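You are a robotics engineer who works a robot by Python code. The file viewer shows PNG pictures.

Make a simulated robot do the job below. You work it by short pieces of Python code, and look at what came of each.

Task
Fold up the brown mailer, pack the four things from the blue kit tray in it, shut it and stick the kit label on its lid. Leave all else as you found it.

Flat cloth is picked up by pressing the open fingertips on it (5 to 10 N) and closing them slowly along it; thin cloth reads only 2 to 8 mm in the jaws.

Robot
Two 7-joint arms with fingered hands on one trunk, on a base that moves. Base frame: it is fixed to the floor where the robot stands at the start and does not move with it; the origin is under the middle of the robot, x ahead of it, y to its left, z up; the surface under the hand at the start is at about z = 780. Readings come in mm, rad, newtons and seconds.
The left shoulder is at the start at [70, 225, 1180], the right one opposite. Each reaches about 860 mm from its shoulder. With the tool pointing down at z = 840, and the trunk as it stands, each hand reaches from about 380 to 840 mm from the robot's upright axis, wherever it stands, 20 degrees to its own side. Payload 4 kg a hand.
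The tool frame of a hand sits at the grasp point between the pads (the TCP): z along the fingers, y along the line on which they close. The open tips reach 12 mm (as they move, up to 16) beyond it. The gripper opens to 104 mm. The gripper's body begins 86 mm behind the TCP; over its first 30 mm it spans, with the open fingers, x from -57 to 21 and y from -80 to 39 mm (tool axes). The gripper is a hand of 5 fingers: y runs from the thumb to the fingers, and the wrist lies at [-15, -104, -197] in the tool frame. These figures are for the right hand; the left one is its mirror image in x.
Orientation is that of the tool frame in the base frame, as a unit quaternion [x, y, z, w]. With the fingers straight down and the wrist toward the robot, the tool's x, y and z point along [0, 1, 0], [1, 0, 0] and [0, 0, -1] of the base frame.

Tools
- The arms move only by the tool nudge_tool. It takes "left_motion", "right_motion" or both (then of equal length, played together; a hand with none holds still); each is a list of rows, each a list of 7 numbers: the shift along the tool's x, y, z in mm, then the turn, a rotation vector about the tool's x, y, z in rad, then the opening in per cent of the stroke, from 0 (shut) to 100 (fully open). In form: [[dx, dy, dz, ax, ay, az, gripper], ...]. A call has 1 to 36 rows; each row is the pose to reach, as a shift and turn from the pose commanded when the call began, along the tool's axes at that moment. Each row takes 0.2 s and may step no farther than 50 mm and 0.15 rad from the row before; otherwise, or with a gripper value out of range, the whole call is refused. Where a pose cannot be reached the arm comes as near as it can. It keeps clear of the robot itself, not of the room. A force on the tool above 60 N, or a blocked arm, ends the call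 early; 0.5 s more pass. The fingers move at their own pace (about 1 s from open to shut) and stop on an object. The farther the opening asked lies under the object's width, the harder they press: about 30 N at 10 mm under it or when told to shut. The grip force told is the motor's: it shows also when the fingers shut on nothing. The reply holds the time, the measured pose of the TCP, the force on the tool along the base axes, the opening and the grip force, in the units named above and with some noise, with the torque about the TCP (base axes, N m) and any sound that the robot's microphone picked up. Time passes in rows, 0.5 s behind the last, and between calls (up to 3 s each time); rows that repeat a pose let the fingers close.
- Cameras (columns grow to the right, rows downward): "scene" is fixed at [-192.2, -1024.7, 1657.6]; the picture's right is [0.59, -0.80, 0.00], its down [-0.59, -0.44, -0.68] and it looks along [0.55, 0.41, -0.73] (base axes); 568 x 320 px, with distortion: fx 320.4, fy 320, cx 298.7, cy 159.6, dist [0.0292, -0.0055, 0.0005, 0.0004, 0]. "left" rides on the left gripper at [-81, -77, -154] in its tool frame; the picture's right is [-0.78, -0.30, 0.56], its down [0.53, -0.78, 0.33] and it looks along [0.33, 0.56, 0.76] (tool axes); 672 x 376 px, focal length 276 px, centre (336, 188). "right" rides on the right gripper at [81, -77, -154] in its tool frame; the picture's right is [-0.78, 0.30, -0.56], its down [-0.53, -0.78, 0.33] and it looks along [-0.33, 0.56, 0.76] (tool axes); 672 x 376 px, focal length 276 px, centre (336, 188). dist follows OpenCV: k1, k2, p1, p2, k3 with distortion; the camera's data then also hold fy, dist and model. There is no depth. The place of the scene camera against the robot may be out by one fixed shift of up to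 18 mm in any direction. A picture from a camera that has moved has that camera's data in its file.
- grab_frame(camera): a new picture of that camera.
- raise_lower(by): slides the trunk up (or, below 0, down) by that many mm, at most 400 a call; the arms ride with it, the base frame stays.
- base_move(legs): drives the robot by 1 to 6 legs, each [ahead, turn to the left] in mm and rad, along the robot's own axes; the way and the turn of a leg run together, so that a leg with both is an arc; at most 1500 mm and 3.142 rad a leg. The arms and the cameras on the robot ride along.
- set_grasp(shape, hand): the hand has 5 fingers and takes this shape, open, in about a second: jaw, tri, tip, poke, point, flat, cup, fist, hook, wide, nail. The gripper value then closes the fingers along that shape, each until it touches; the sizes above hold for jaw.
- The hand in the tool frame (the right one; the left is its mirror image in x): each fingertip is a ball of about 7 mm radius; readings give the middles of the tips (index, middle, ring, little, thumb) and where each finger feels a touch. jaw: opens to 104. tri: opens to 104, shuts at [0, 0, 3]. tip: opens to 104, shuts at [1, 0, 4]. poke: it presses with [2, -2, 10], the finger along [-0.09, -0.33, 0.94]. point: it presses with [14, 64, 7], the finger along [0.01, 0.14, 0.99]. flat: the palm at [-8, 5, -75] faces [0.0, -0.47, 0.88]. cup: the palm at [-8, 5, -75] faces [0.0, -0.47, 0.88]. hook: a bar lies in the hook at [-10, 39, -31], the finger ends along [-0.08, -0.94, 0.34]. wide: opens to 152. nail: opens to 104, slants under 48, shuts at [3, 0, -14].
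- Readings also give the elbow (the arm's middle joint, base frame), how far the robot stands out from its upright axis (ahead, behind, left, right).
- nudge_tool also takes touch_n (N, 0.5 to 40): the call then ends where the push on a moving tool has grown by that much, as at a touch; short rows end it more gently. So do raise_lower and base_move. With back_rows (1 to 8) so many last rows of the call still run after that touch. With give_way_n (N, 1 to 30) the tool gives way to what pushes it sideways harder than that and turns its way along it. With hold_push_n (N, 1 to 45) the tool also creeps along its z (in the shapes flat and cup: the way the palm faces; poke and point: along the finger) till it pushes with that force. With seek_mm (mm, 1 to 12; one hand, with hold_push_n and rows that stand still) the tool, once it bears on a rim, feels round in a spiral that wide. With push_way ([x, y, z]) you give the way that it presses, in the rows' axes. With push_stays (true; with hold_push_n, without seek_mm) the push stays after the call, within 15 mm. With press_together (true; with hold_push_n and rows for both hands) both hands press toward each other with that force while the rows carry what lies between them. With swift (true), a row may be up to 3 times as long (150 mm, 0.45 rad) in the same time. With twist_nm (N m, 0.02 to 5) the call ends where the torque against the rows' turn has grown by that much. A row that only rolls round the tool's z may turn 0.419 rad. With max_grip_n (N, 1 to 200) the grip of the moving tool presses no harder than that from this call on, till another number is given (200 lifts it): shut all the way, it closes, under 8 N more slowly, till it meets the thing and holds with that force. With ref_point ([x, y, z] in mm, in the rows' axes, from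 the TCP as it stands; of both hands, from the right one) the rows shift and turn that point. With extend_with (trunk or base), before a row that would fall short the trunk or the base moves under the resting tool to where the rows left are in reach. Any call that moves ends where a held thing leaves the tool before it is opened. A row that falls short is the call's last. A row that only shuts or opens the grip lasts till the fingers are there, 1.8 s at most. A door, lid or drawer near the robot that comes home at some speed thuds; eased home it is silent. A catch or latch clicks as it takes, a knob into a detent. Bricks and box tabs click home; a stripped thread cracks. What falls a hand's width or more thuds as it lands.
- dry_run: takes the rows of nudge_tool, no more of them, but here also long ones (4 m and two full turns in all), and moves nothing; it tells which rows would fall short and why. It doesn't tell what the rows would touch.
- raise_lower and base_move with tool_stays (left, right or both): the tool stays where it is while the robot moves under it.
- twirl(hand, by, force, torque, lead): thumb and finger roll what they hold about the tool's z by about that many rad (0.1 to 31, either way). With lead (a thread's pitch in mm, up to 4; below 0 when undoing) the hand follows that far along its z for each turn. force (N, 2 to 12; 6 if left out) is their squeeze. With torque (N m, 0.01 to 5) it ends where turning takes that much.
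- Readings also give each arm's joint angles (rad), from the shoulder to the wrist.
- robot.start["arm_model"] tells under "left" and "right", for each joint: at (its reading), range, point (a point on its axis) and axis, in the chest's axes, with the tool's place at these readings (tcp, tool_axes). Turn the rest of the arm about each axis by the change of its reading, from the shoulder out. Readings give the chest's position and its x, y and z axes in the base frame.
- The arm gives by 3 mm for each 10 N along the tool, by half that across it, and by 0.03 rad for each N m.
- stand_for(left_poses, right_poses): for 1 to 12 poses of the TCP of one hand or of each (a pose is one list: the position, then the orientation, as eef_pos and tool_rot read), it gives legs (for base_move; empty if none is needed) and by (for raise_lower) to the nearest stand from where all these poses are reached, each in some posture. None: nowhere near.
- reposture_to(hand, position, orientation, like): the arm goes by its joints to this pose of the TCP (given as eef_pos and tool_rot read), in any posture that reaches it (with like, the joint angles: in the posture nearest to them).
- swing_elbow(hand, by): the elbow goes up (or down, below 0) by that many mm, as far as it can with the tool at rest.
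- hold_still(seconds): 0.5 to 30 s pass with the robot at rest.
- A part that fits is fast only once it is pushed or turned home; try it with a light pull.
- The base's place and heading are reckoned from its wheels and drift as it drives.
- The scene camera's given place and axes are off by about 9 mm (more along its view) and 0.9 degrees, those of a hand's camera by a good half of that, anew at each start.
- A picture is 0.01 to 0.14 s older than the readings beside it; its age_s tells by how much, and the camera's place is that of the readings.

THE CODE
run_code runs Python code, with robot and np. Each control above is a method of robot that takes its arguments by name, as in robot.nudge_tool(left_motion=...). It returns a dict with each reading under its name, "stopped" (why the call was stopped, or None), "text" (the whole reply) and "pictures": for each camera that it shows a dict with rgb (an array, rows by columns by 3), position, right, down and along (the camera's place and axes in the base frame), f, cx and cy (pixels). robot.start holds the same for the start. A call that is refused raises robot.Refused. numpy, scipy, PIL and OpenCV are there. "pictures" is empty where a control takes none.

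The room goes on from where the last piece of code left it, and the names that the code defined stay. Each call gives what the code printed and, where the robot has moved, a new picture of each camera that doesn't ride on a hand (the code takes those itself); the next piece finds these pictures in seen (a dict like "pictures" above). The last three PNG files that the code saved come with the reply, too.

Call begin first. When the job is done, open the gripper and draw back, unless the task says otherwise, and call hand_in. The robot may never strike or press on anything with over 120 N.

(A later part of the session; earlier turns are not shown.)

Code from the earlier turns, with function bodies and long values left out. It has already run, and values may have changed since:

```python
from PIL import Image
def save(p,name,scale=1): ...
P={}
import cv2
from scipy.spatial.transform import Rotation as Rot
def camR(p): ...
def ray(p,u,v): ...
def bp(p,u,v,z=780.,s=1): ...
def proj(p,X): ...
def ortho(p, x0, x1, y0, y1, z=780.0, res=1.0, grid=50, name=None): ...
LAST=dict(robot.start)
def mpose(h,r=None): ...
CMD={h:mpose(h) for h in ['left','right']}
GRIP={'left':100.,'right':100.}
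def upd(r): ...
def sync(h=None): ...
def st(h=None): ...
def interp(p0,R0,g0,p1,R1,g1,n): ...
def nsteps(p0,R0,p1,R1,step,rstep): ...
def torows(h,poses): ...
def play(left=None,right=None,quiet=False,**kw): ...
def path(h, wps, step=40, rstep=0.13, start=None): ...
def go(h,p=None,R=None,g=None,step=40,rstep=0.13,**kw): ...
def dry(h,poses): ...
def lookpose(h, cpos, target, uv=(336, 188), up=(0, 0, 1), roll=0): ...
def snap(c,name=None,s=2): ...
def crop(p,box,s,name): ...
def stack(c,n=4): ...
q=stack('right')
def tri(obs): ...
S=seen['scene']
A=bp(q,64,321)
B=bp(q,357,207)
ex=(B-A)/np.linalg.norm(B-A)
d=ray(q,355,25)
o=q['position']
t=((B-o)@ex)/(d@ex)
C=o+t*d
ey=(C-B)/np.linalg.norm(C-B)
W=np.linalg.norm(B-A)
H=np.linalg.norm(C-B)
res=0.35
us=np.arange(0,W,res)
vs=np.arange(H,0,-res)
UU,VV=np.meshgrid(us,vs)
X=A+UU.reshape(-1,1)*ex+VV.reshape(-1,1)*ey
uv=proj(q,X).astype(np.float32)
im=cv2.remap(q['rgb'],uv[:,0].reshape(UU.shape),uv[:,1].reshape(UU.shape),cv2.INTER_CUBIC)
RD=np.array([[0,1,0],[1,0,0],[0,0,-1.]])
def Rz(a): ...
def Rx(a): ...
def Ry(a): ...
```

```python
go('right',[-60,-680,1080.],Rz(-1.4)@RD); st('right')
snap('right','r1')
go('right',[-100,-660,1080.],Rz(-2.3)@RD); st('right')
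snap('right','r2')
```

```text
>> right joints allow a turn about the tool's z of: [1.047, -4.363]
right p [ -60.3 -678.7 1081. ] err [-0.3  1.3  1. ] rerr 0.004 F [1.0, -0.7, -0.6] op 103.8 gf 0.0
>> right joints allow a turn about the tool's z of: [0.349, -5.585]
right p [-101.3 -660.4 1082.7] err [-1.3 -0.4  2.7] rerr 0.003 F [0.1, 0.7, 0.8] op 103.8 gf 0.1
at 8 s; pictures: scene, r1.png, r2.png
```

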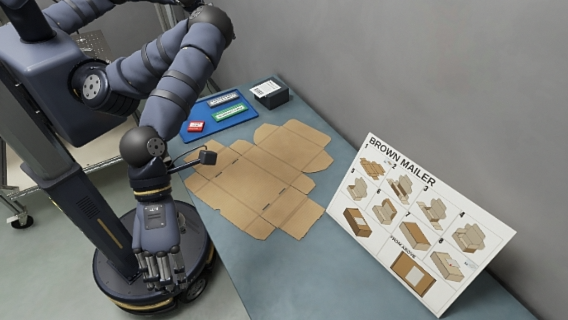

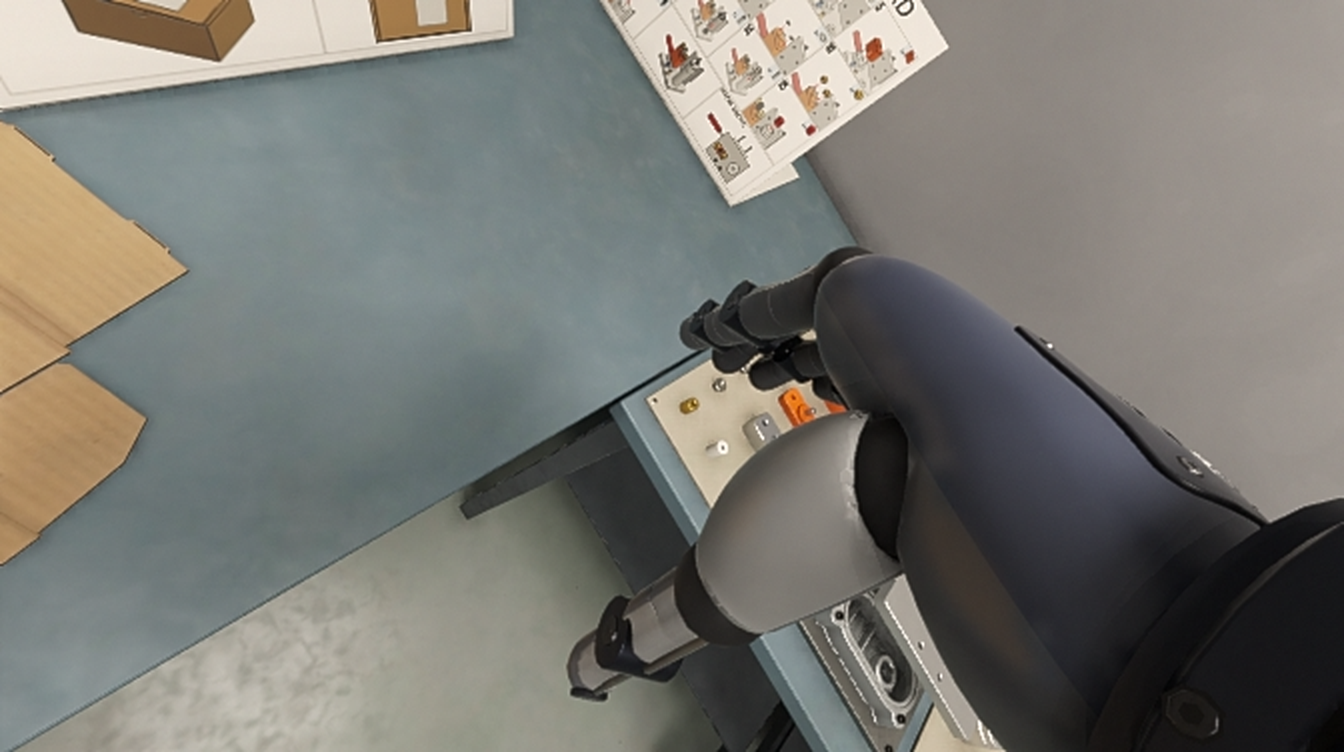

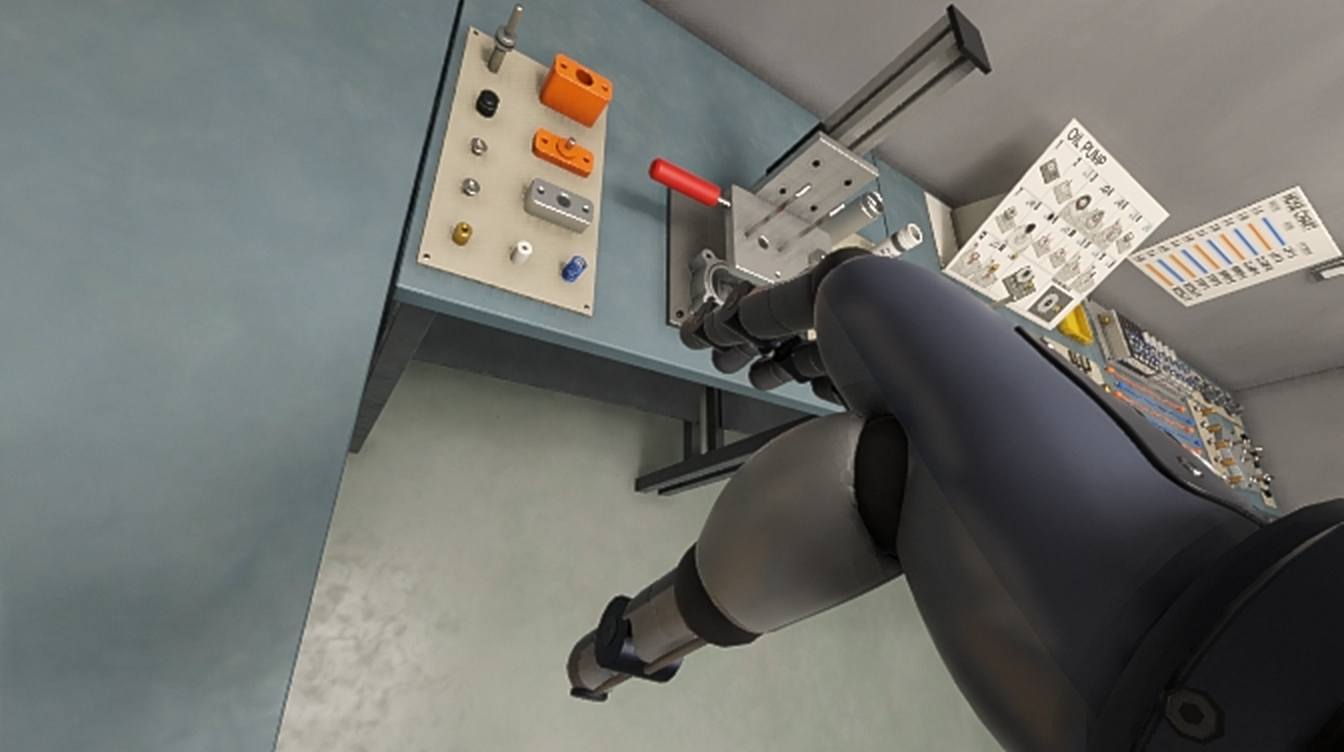

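```python
q=P['right']
print(bp(q,397,285,s=2),bp(q,830,408,s=2),bp(q,1270,512,s=2), 'red',bp(q,660,168,z=950,s=2))
print('foot',bp(q,637,485,z=0,s=2),bp(q,350,450,z=0,s=2))
print('table edge',bp(q,275,750,s=2),bp(q,460,10,s=2))
print(dry('right',[(np.array([-200,-600,1150.]),Rz(-2.6)@RD@Rx(-0.3),100)])[:200])
go('right',[-200,-600,1150.],Rz(-2.6)@RD@Rx(-0.3)); st('right')
snap('right','r2')
```

```text
[-106.3 -886.6  780. ] [-607.  -697.2  780. ] [-2781.8    37.8   780. ] red [-276.6 -902.1  950. ]
foot [-778.8 -698.7    0. ] [-156.9 -921.8    0. ]
table edge [  16.7 -580.9  780. ] [ -231.7 -1221.2   780. ]
every row is in reach
right fingertips at the last pose, as now bent (base frame): [[-246.0, -634.0, 1166.0], [-255.0, -620.0, 1166.0], [-263.0, -605.0, 1169.0], [-264.0, -588.0, 1187.0], [-153.0, -57
>> right joints allow a turn about the tool's z of: [0.349, -0.698]
right p [-198.2 -597.6 1152.9] err [1.8 2.4 2.9] rerr 0.004 F [0.3, 0.4, 0.3] op 103.8 gf 0.1
at 9 s; pictures: scene, r2.png
```

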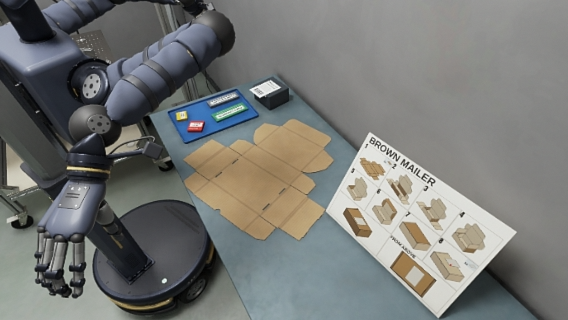

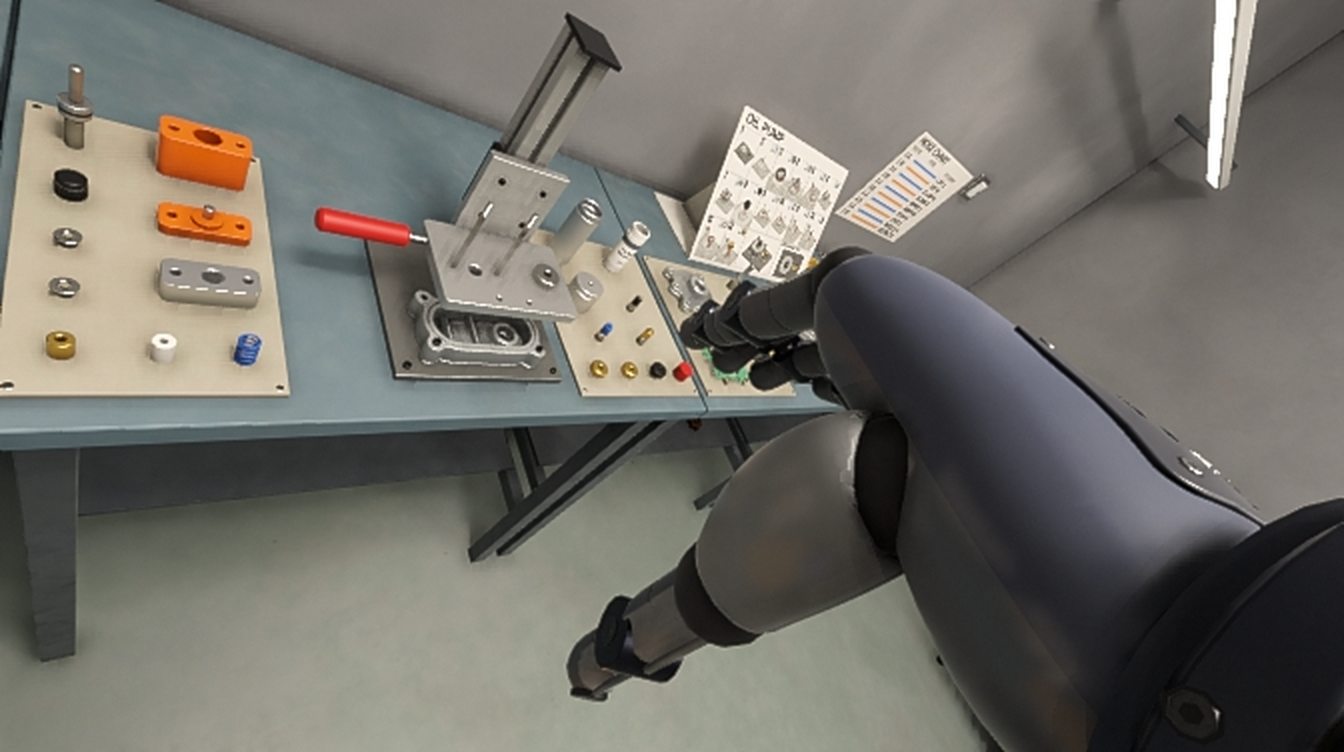

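```python
play(right=path('right',[([0,-650,1150],Rz(-1.4)@RD,None),([330,-500,1150],Rz(-0.3)@RD,None),([500,-230,1170],RD,None)]))
go('left',[500,200,1170],RD)
st(); print(LAST['left_elbow'],LAST['right_elbow'],LAST['stands out'],LAST['left_joint angles'],LAST['right_joint angles'])
snap('left');snap('right')
```

```text
>> right hand out of reach, approached as far as the arm can: row 13 (row 13: joint 1, 2 at its end (1 is at the shoulder); short by 20.0 mm and 0.052 rad) | right joints allow a turn about the tool's z of: [0.0, -3.316]
WARN right off by [-419.9 -383.   -19.4]
>> left joints allow a turn about the tool's z of: [0.698, -2.443]
left p [ 499.7  201.2 1169.6] err [-0.3  1.2 -0.4] rerr 0.003 F [0.0, 0.1, -0.5] op 103.7 gf 0.0
right p [  79.  -612.7 1150.2] err [-421.  -382.7  -19.8] rerr 1.133 F [0.0, 0.4, 0.0] op 103.8 gf 0.0
[271.6, 475.9, 1246.9] [308.9, -423.0, 1296.0] [576.0, 270.0, 548.0, 692.0] [1.868, 0.927, -1.297, 2.021, -1.761, 1.653, -2.084] [-1.159, 2.562, -2.203, 2.128, 1.721, 1.766, 1.534]
at 14 s; pictures: scene, left.png, right.png
```

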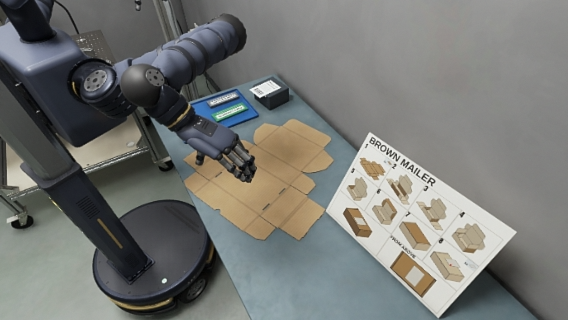

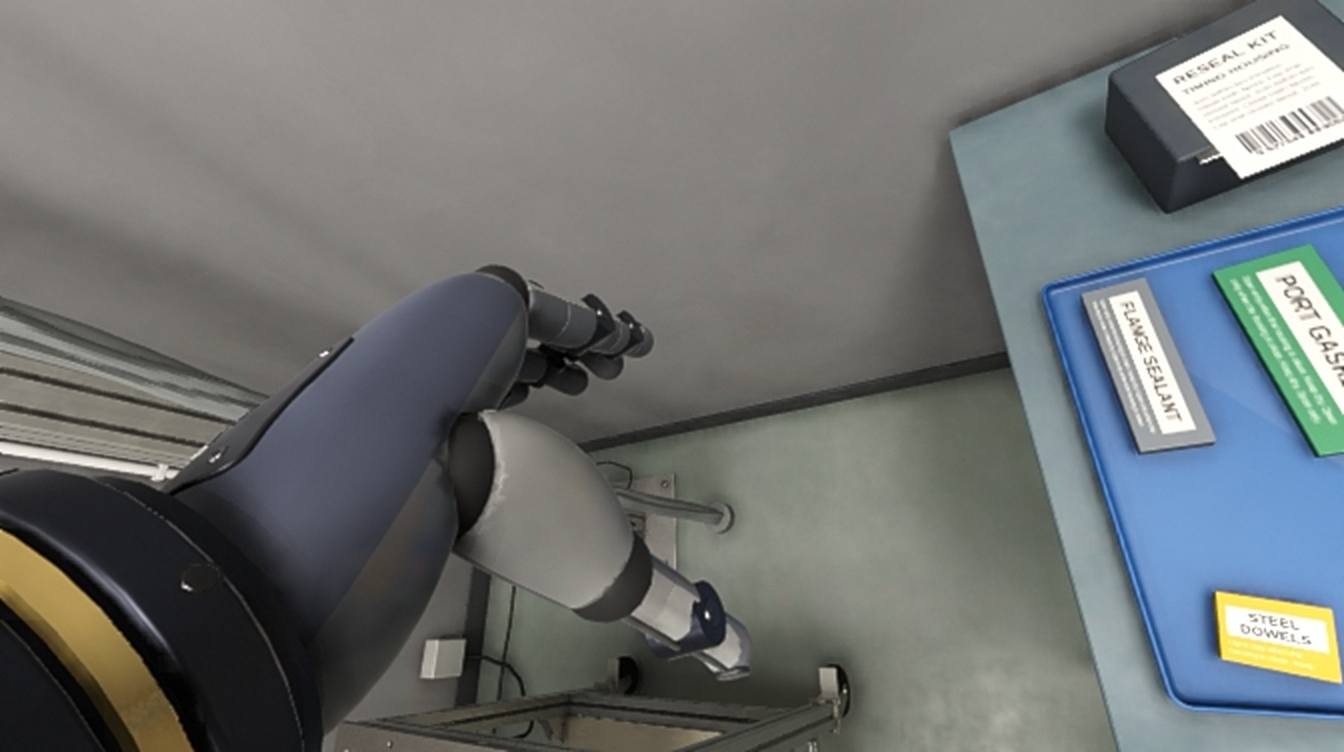

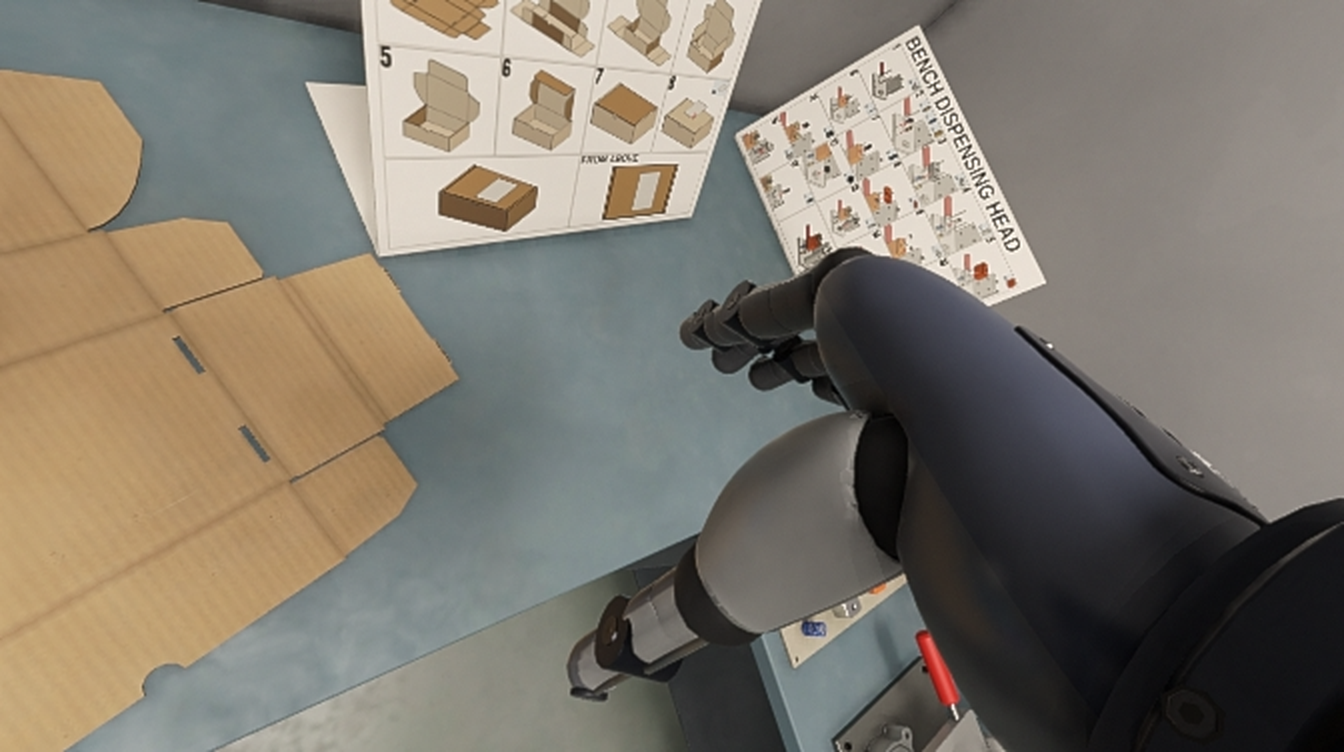

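```python
sync('right')
from scipy.optimize import least_squares
AM=robot.start['arm_model']
def fk(h,q,full=False):
    m=AM[h]; R=np.eye(3); t=np.zeros(3); pts=[]
    for i in range(7):
        a=np.array(m['axis'][i]); a=a/np.linalg.norm(a); c=np.array(m['point'][i])
        pts.append(R@c+t)
        Ri=Rot.from_rotvec(a*(q[i]-m['at'][i])).as_matrix()
        t=t+R@(c-Ri@c); R=R@Ri
    p=R@np.array(m['tcp'])+t; Rt=R@np.array(m['tool_axes']).T
    return (p,Rt,np.array(pts)) if full else (p,Rt)
def chest():
    return np.array(LAST['chest position']),np.array(LAST['chest axes']).T
def ik(h,p,R,q0,w=0.02,elbow=None,ch=None):
    c,Rc=ch or chest(); pl=Rc.T@(np.array(p)-c); Rl=Rc.T@R
    rg=np.array(AM[h]['range']); q0=np.clip(np.array(q0,float),rg[:,0]+1e-3,rg[:,1]-1e-3)
    def f(q):
        a,B,pts=fk(h,q,True)
        r=np.r_[(a-pl)/10,Rot.from_matrix(Rl.T@B).as_rotvec()*20,w*(q-q0)]
        if elbow is not None: r=np.r_[r,(pts[3][2]+c[2]-elbow)/300]
        return r
    s=least_squares(f,q0,bounds=(rg[:,0],rg[:,1]))
    a,B,pts=fk(h,s.x,True)
    return s.x,np.linalg.norm(a-pl),np.linalg.norm(Rot.from_matrix(Rl.T@B).as_rotvec()),pts@Rc.T+c
for h in ['left','right']:
    c,Rc=chest(); p,R=fk(h,LAST[h+'_joint angles']); print(h,Rc@p+c,LAST[h+'_eef_pos'])
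rng=np.random.default_rng(0)
rg=np.array(AM['right']['range'])
for i in range(25):
    q,e,er,pts=ik('right',[500,-200,1170],RD,rng.uniform(rg[:,0],rg[:,1]),elbow=1247,w=0.001)
    if e<1: print(np.round(q,2).tolist(),pts[3])
```

```text
left [ 499.1  202.8 1168.6] [499.7, 201.2, 1169.6]
right [  80.2 -611.7 1150.3] [79.0, -612.7, 1150.2]
[-1.15, 2.21, 1.7, 2.02, -1.72, 1.58, -2.07] [ 263.5 -478.1 1267.9]
[1.86, 0.92, -1.28, 2.02, -1.76, 1.66, -2.08] [ 275.8 -475.  1246.5]
[1.86, 0.92, -1.28, 2.02, -1.76, 1.66, -2.08] [ 275.8 -475.  1246.5]
[1.86, 0.92, -1.28, 2.02, -1.76, 1.66, -2.08] [ 275.8 -475.  1246.5]
[1.86, 0.92, -1.29, 2.02, 1.38, -1.66, 1.06] [ 275.8 -475.  1246.5]
[-1.15, 2.21, 1.7, 2.02, 1.43, -1.58, 1.07] [ 263.5 -478.1 1267.9]
[1.86, 0.92, -1.28, 2.02, -1.76, 1.66, -2.08] [ 275.8 -475.  1246.5]
[1.86, 0.92, -1.29, 2.02, 1.38, -1.66, 1.06] [ 275.8 -475.  1246.5]
[1.86, 0.92, -1.29, 2.02, 1.38, -1.66, 1.06] [ 275.8 -475.  1246.5]
[-1.15, 2.21, 1.7, 2.02, 1.43, -1.58, 1.07] [ 263.5 -478.1 1267.9]
[1.86, 0.92, -1.28, 2.02, -1.76, 1.66, -2.08] [ 275.8 -475.  1246.5]
[-1.15, 2.21, 1.7, 2.02, 1.43, -1.58, 1.07] [ 263.5 -478.1 1267.9]
at 14 s; pictures: none, as the robot has not moved
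```

```python
def play(left=None,right=None,quiet=False,**kw):
    seqs={h:s for h,s in (('left',left),('right',right)) if s}
    n=max(len(s) for s in seqs.values())
    for h in seqs: seqs[h]=list(seqs[h])+[seqs[h][-1]]*(n-len(seqs[h]))
    for i in range(0,n,36):
        args={h+'_motion':torows(h,s[i:i+36]) for h,s in seqs.items()}
        r=upd(robot.nudge_tool(**args,**kw))
        for h,s in seqs.items():
            e=s[i:i+36][-1]; CMD[h]=(e[0].copy(),e[1].copy()); GRIP[h]=e[2]
        extra=[l for l in r['text'].split('\n') if 'joints allow a turn' not in l and not any(l.startswith(k) for k in ('left_','right_','time_s','trunk travel','robot x','stands out','chest '))]
        if extra and not quiet: print('>>',' | '.join(extra))
        short='out of reach' in r['text']
        r['bad']=bool(r['stopped'] or short)
        if r['bad'] or any(k in kw for k in('hold_push_n','give_way_n')):
            for h in seqs: sync(h)
            if r['bad']:
                if not quiet: print('STOPPED',r['stopped'])
                break
        else:
            for h in seqs:
                p,R=mpose(h)
                if np.linalg.norm(p-CMD[h][0])>7: print('WARN',h,'off by',p-CMD[h][0])
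    return r
def show(r):
    extra=[l for l in r['text'].split('\n') if 'joints allow a turn' not in l and not any(l.startswith(k) for k in ('left_','right_','time_s','trunk travel','robot x','stands out','chest '))]
    if extra: print('>>',' | '.join(extra))
r=upd(robot.raise_lower(by=120)); show(r); sync(); st()
try:
    r=upd(robot.reposture_to(hand='right',position=[450,-300,1290],orientation=list(Rot.from_matrix(RD).as_quat()),like=[1.86,0.92,-1.28,2.02,-1.76,1.66,-2.08])); show(r)
except robot.Refused as e: print('refused',e)
sync(); st(); print(LAST['right_joint angles'])
```

```text
left p [ 500.4  202.7 1289.8] err [0. 0. 0.] rerr 0.000 F [-0.1, 0.3, -0.2] op 103.7 gf 0.1
right p [  80.4 -612.5 1270.5] err [0. 0. 0.] rerr 0.000 F [1.2, -0.4, 1.2] op 103.8 gf 0.0
left p [ 500.5  202.6 1290.1] err [0. 0. 0.] rerr 0.000 F [0.6, 0.6, -0.2] op 103.7 gf 0.0
right p [ 449.8 -298.9 1290.3] err [0. 0. 0.] rerr 0.000 F [-0.4, 0.6, 0.4] op 103.8 gf 0.0
[1.773, 1.251, -1.122, 2.136, -1.674, 1.667, -2.293]
at 25 s; pictures: scene
```

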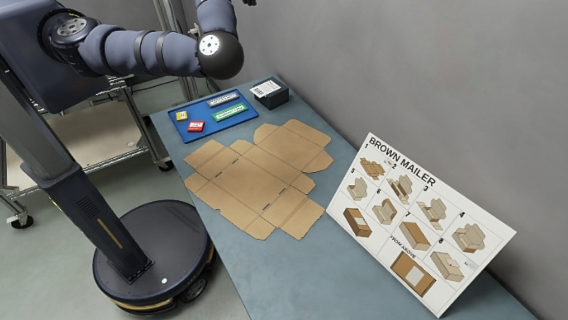

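```python
REF=stack('scene',4)
go('right',[500,-200,1290],RD)
print(LAST['stands out'],LAST['right_elbow'])
r=upd(robot.base_move(legs=[[-450,0],[0,-1.125],[488,0],[0,1.125]])); show(r); sync(); st(); print(LAST['robot x, y, heading'])
snap('left');snap('right')
```

```text
[576.0, 270.0, 548.0, 548.0] [280.3, -475.1, 1357.9]
left p [ 267.7 -245.  1287.4] err [0. 0. 0.] rerr 0.000 F [0.5, 0.1, 0.9] op 103.7 gf 0.0
right p [ 257.2 -650.3 1289. ] err [0. 0. 0.] rerr 0.000 F [0.1, 1.4, 0.2] op 103.8 gf 0.0
[-237.1, -435.7, -0.026]
at 37 s; pictures: scene, left.png, right.png
```

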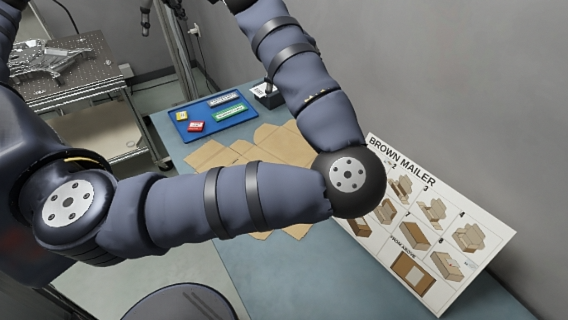

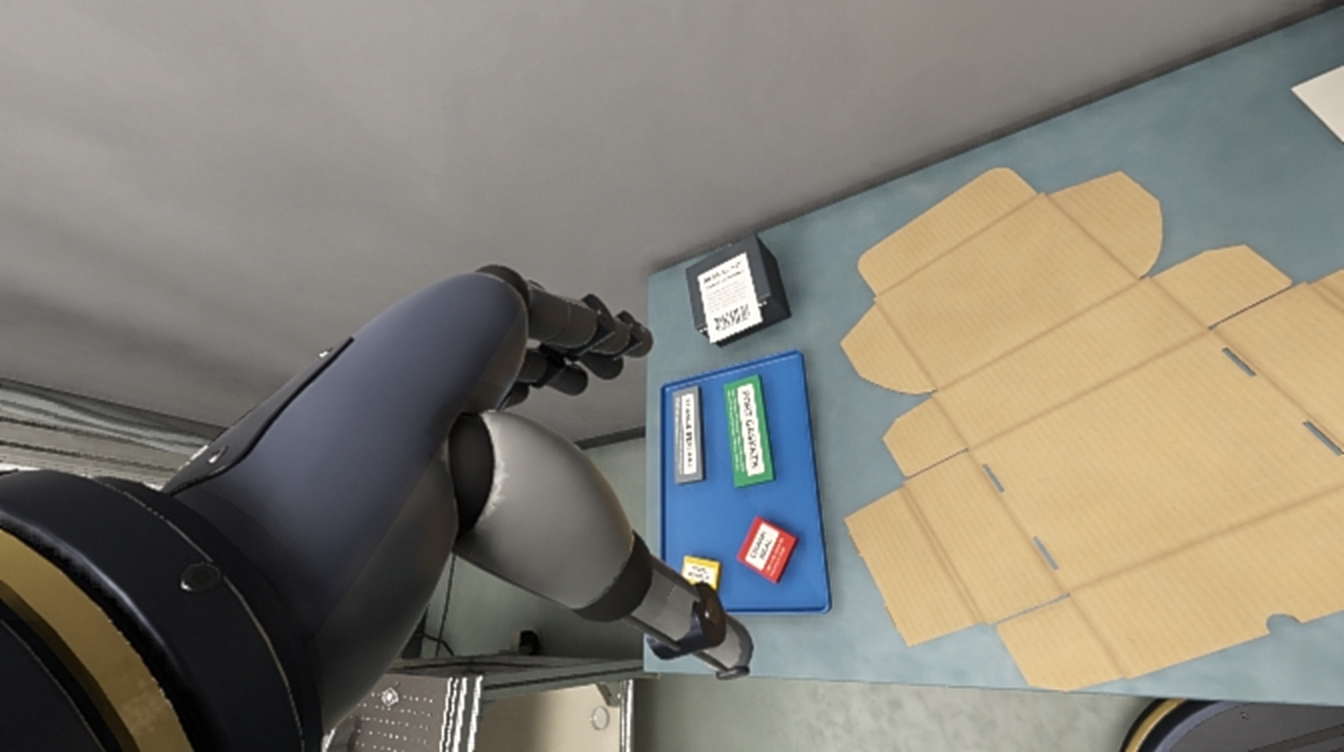

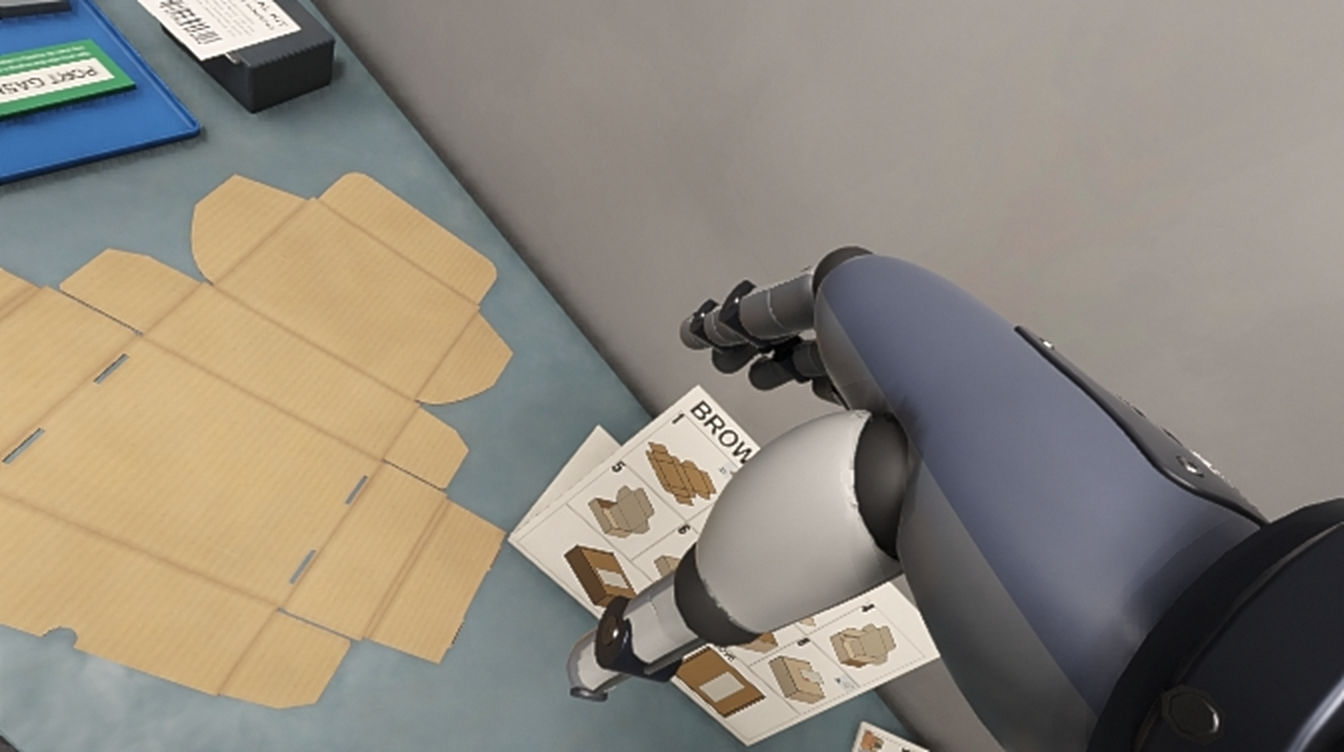

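```python
r=upd(robot.raise_lower(by=-120)); show(r); sync()
VIEWS=[]
def view(h):
    p=stack(h,2)
    rr=upd(robot.hold_still(seconds=0.5))
    p['hand']=h; p['tool']=mpose(h); VIEWS.append(p); return p
view('left');view('right')
def mir(p,R,yc=-440):
    M=np.diag([1,-1,1.]); return np.array([p[0],2*yc-p[1],p[2]]), M@R@np.diag([-1,1,1.])
poses=[([330,-560,1050],RD),([300,-520,960],Rz(0.5)@RD),([330,-480,1000],Rz(0.9)@RD@Rx(0.2)),([250,-560,940],RD@Rx(-0.2)),([330,-520,980],Rz(0.3)@RD@Rx(0.5)@Ry(0.2))]
for h in ['right','left']:
    for p,R in poses:
        p=np.array(p,float)
        if h=='left': p,R=mir(p,R)
        print(h,p,dry(h,[(p,R,100)]).split('\n')[0][:200])
```

```text
right [ 330. -560. 1050.] every row is in reach
right [ 300. -520.  960.] every row is in reach
right [ 330. -480. 1000.] every row is in reach
right [ 250. -560.  940.] every row is in reach
right [ 330. -520.  980.] every row is in reach
left [ 330. -320. 1050.] every row is in reach
left [ 300. -360.  960.] every row is in reach
left [ 330. -400. 1000.] every row is in reach
left [ 250. -320.  940.] every row is in reach
left [ 330. -360.  980.] every row is in reach
at 40 s; pictures: scene
```

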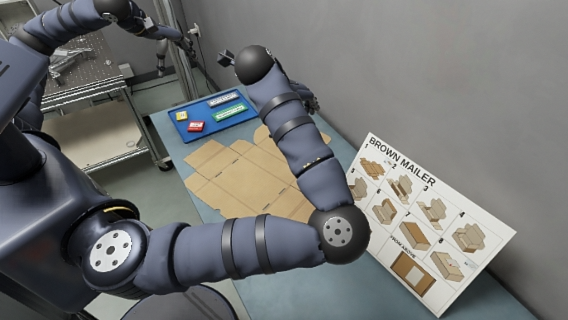

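```python
PARK={'left':(np.array([250,-150,1170.]),RD),'right':(np.array([240,-700,1170.]),RD)}
go('left',*PARK['left'])
poses=[([280,-480,1050],RD),([270,-470,950],Rz(0.5)@RD),([270,-480,1000],Rz(0.9)@RD@Rx(0.2)),([200,-420,920],RD@Rx(-0.1)),([330,-470,980],Rz(0.3)@RD@Rx(0.5)@Ry(0.2))]
for h in ['right','left']:
    for p,R in poses:
        p=np.array(p,float)
        if h=='left': p,R=mir(p,R)
        r=go(h,p,R)
        if r['bad']: break
        view(h)
    go(h,*PARK[h])
st()
def montage(ims,name,cols=2,s=1):
    h,w=ims[0].shape[:2]; rows=(len(ims)+cols-1)//cols
    M=np.zeros((rows*h,cols*w,3),np.uint8)
    for i,im in enumerate(ims): M[i//cols*h:(i//cols+1)*h,i%cols*w:(i%cols+1)*w]=im
    im=Image.fromarray(M)
    if s!=1: im=im.resize((int(im.width*s),int(im.height*s)),Image.LANCZOS)
    im.save(name)
montage([v['rgb'] for v in VIEWS if v['hand']=='right'],'m1.png')
montage([v['rgb'] for v in VIEWS if v['hand']=='left'],'m2.png')
```

```text
left p [ 250.6 -149.  1168.9] err [ 0.6  1.  -1.1] rerr 0.005 F [0.1, 0.4, -0.1] op 103.7 gf 0.0
right p [ 241.8 -698.6 1169.6] err [ 1.8  1.4 -0.4] rerr 0.002 F [0.0, -0.2, -0.1] op 103.8 gf 0.0
at 67 s; pictures: scene, m1.png, m2.png
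```

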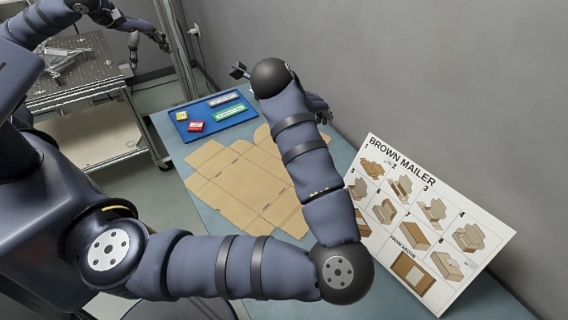

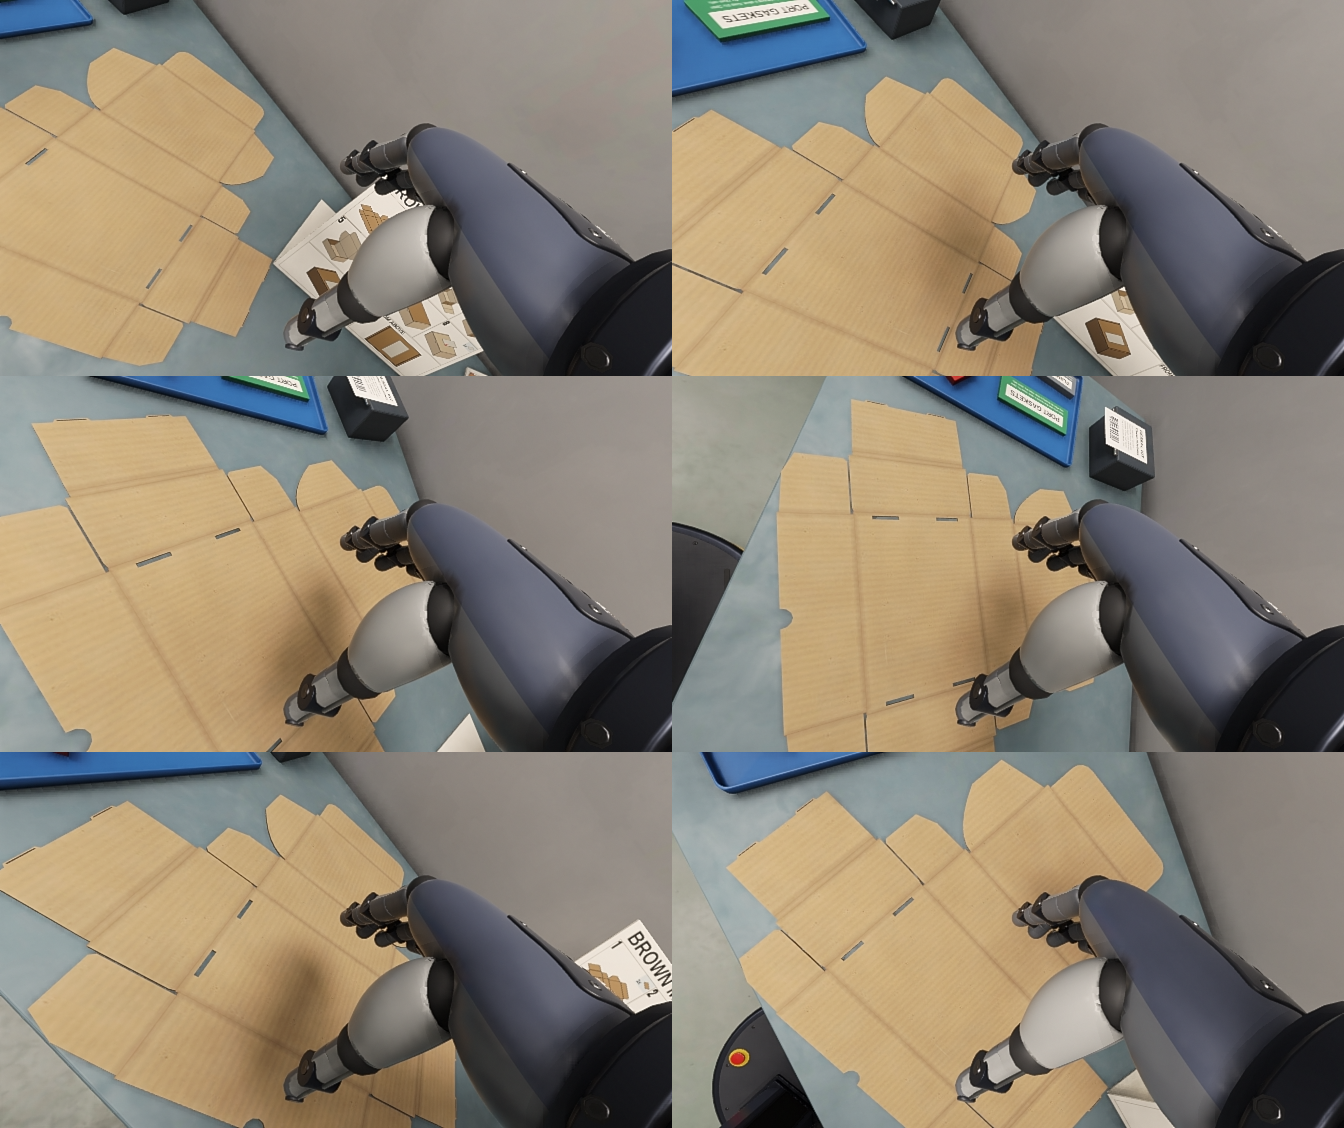

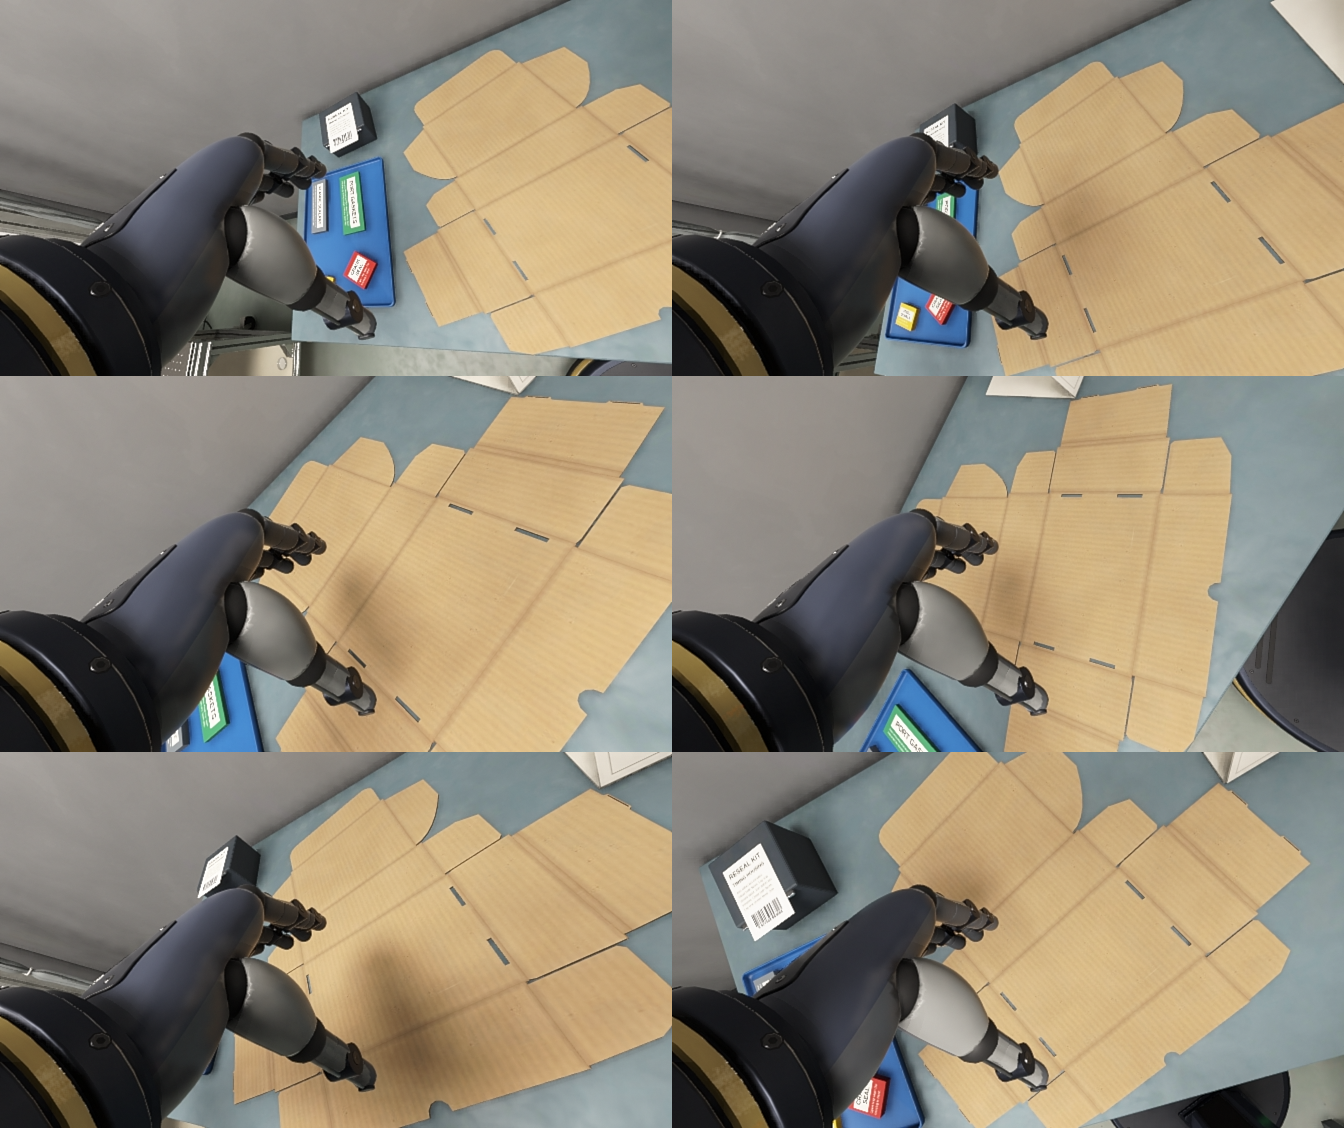

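```python
def handmask(h):
    m=np.zeros((376,672),np.uint8)
    if h=='right': pts=[(330,160),(345,135),(415,115),(470,130),(540,175),(625,245),(672,235),(672,376),(480,376),(445,300),(380,335),(300,360),(275,345),(285,305),(340,262),(350,225),(365,205),(345,190)]
    else: pts=[(335,165),(305,135),(250,123),(200,140),(150,175),(75,235),(0,222),(0,376),(170,376),(225,285),(290,320),(325,340),(375,348),(385,320),(360,280),(320,250),(305,215),(325,195)]
    cv2.fillPoly(m,[np.array(pts)],255); return cv2.dilate(m,np.ones((9,9),np.uint8))
HM={h:handmask(h) for h in ['left','right']}
X0,X1,Y0,Y1=80,720,-780,-130
def orth_v(v,z=783,res=1.0):
    im=ortho(v,X0,X1,Y0,Y1,z=z,res=res,grid=0)
    vv=dict(v); vv['rgb']=np.repeat((255-HM[v['hand']])[:,:,None],3,2)
    m=ortho(vv,X0,X1,Y0,Y1,z=z,res=res,grid=0)[:,:,0]>250
    return im,m
OV=[orth_v(v) for v in VIEWS]
def card(im):
    f=im.astype(np.float32); return (f[...,0]-f[...,2])/(f.sum(2)/3+20)
acc=np.zeros(OV[0][0].shape);w=np.zeros(OV[0][1].shape)
for im,m in OV: acc+=im*m[...,None]; w+=m
mean=(acc/np.maximum(w,1)[...,None]).astype(np.uint8)
Image.fromarray(mean).resize((1300,1280)).save('o1.png')
```

```text
at 67 s; pictures: o1.png
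```

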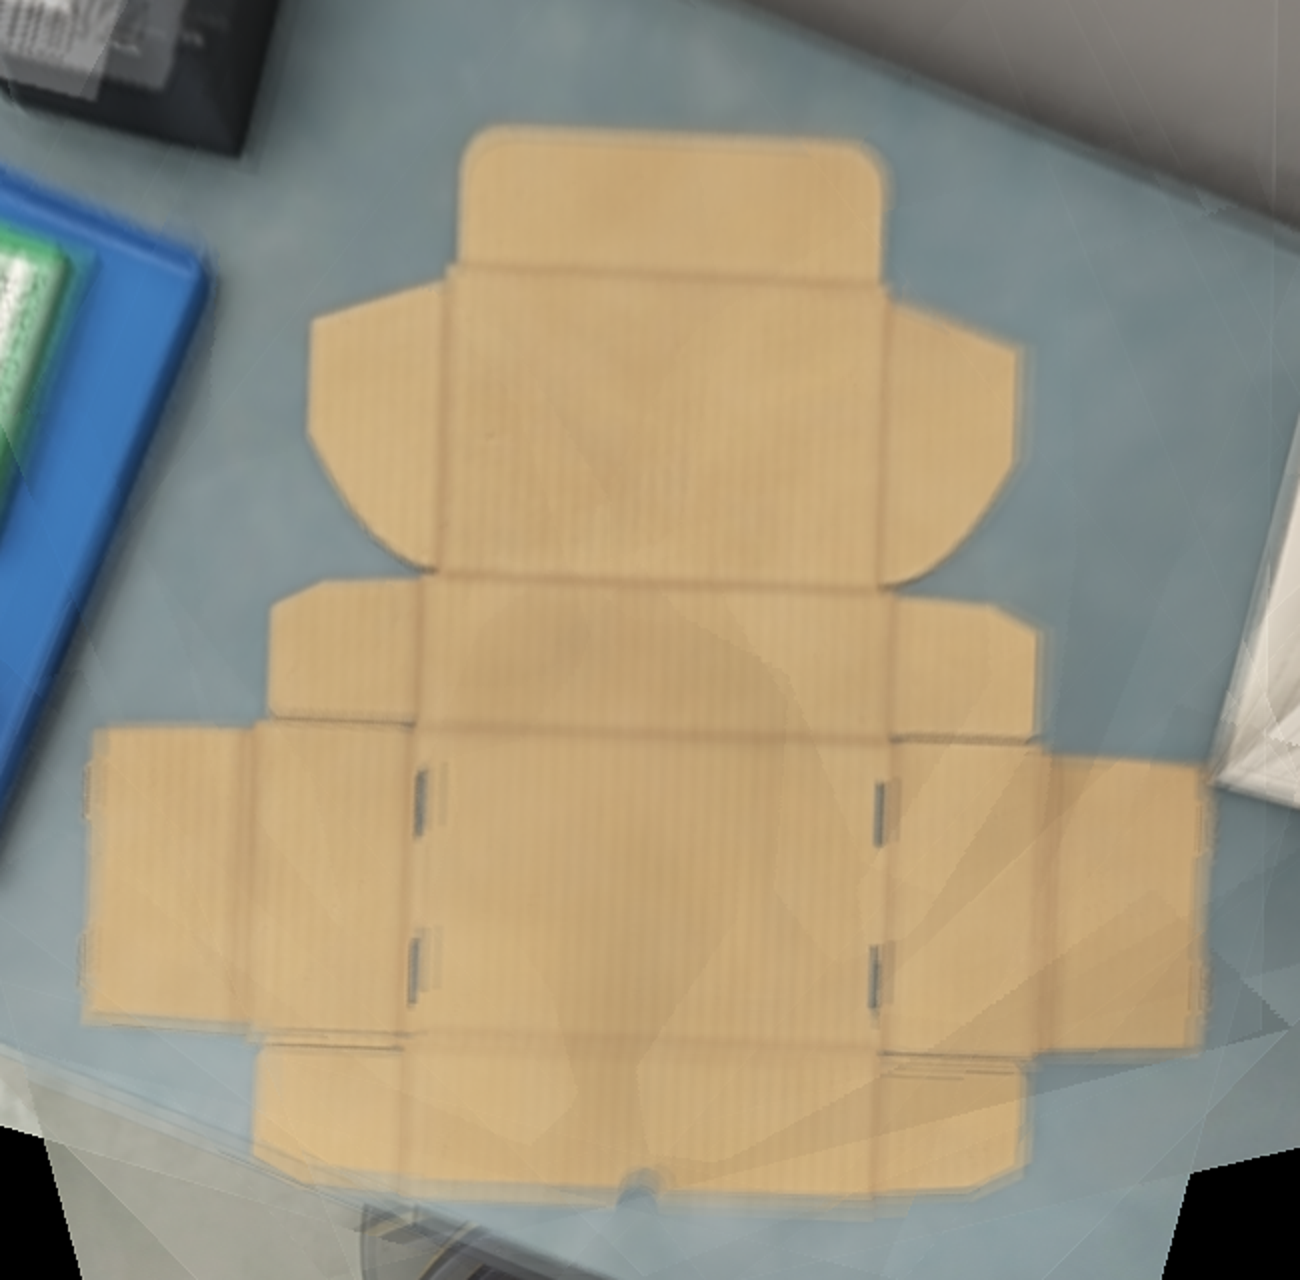

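```python
feat=[(420,803),(413,970),(880,815),(874,978),(638,1180),(312,322),(1020,350),(450,280),(885,295),(425,572),(892,590),(272,600),(1038,632),(95,730),(85,1020),(1198,1048),(262,720),(1040,745),(252,1040),(1030,1058),(1022,1165),(410,720),(895,740),(402,1045),(882,1055),(475,135),(875,150)]
feat=np.array(feat)/2.
def match_all(OV,feat,ref,hs=14,sr=14):
    obs=[]
    for vi,(im,m) in enumerate(OV):
        c=card(im)
        for fi,(u,v) in enumerate(feat):
            u=int(round(u));v=int(round(v)); L=hs+sr
            if u-L<0 or v-L<0 or u+L>=c.shape[1] or v+L>=c.shape[0]: continue
            T=ref[v-hs:v+hs+1,u-hs:u+hs+1]; Sx=c[v-L:v+L+1,u-L:u+L+1]
            res=cv2.matchTemplate(Sx,T,cv2.TM_CCOEFF_NORMED); j,i=np.unravel_index(res.argmax(),res.shape)
            if res.max()<0.7 or not(0<i<2*sr and 0<j<2*sr): continue
            uu=u+i-sr; vv=v+j-sr
            if not m[vv-hs+3:vv+hs-2,uu-hs+3:uu+hs-2].all(): continue
            di=.5*(res[j,i-1]-res[j,i+1])/(res[j,i-1]-2*res[j,i]+res[j,i+1]); dj=.5*(res[j-1,i]-res[j+1,i])/(res[j-1,i]-2*res[j,i]+res[j+1,i])
            obs.append((vi,fi,uu+di,vv+dj))
    return obs
obs=match_all(OV,feat,card(mean)); print(len(obs))
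def topx(obs,views,z=783): return [(vi,fi,proj(views[vi],[X1-v,Y1-u,z])[0]) for vi,fi,u,v in obs]
ob=topx(obs,VIEWS)
CAL={'left':np.zeros(7),'right':np.zeros(7)}
def corr(v,h,c=None):
    c=CAL[h] if c is None else c
    Rc=camR(v); Rn=Rc@Rot.from_rotvec(c[3:6]).as_matrix(); w=dict(v)
    w['position']=np.array(v['position'])+Rc@c[:3]; w['right'],w['down'],w['along']=Rn.T; w['f']=v['f']*(1+c[6]); return w
def ba(ob):
    nf=len(feat); nv=len(VIEWS)
    x0=np.r_[np.zeros(14),np.c_[X1-feat[:,1],Y1-feat[:,0],np.full(nf,783.)].ravel(),np.zeros(6*nv),783]
    def f(x):
        cal={'left':x[:7],'right':x[7:14]}; Xs=x[14:14+3*nf].reshape(-1,3); dv=x[14+3*nf:-1].reshape(-1,6)
        vs=[corr(v,v['hand'],cal[v['hand']]+np.r_[dv[i],0]) for i,v in enumerate(VIEWS)]
        r=[(proj(vs[vi],Xs[fi])[0]-uv)/0.5 for vi,fi,uv in ob]
        pri=np.array([5,5,5,.01,.01,.01,.003])
        return np.r_[np.ravel(r),x[:7]/pri,x[7:14]/pri,(dv/np.array([.6,.6,.6,.002,.002,.002])).ravel(),(Xs[:,2]-x[-1])/2]
    s=least_squares(f,x0,loss='soft_l1',x_scale='jac'); x=s.x
    return x,s
x,s=ba(ob)
print(np.round(x[:7],4).tolist(),np.round(x[7:14],4).tolist(),x[-1], np.median(np.abs(s.fun[:2*len(ob)]))*.5)
print(x[14:14+3*len(feat)].reshape(-1,3))
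print(np.round(x[14+3*len(feat):-1].reshape(-1,6)*[1,1,1,1000,1000,1000],1))
```

```text
156
[1.5952, 2.1598, -5.5369, 0.0006, 0.0116, 0.0023, -0.0009] [1.5279, 2.4772, 6.2854, -0.0105, -0.0036, -0.0019, 0.001] 781.5587784838508 0.08740921287033387
[[  314.4  -346.5   781.5]
 [  233.3  -342.3   781.9]
 [  305.3  -576.1   781.5]
 [  226.1  -572.8   779.2]
 [  125.4  -453.2   782. ]
 [  550.5  -295.    781.5]
 [  536.6  -645.5   781.8]
 [  571.9  -362.3   781.3]
 [  565.1  -579.2   781.3]
 [  428.6  -348.3   780.5]
 [  419.1  -582.5   780.6]
 [  414.4  -274.4   782. ]
 [  396.2  -654.8   782.3]
 [  351.1  -187.4   782. ]
 [  209.4  -181.3   782.2]
 [  188.   -732.2   781.3]
 [  356.3  -269.1   781.3]
 [  341.6  -656.3   781.4]
 [  196.7  -262.1   781.6]
 [  183.5  -649.6   781.5]
 [  128.5  -644.    781.8]
 [  356.1  -342.    781.6]
 [  343.1  -584.    781.8]
 [ 1649.7 -1255.3   781.6]
 [  183.6  -576.7   781.5]
 [  641.3  -375.9   782. ]
 [  634.7  -573.8   782.2]]
[[-0.3  0.2  0.1 -1.4 -2.2  0.2]
 [-0.2  0.  -0.   0.  -2.1  0.2]
 [ 0.3  0.1  0.2 -0.8  2.4  0.1]
 [ 0.   0.5 -0.8 -1.  -0.1 -0.1]
 [-0.3 -0.1  0.1 -0.1 -0.6  0.5]
 [ 0.4 -0.2 -0.1  0.9  0.8  0.6]
 [-0.1 -0.2  0.4  0.6 -0.3 -1.7]
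 [ 0.  -0.1  0.4  0.1  0.5  0.2]
 [ 0.  -0.4  0.4  0.6  0.  -0.2]
 [ 0.1  0.9 -0.7 -1.8  1.2  1. ]
 [ 0.2 -0.1 -0.   0.4  1.3 -0.7]
 [-0.1 -0.2 -0.3  2.1 -1.  -0.5]]
at 67 s; pictures: none, as the robot has not moved
```

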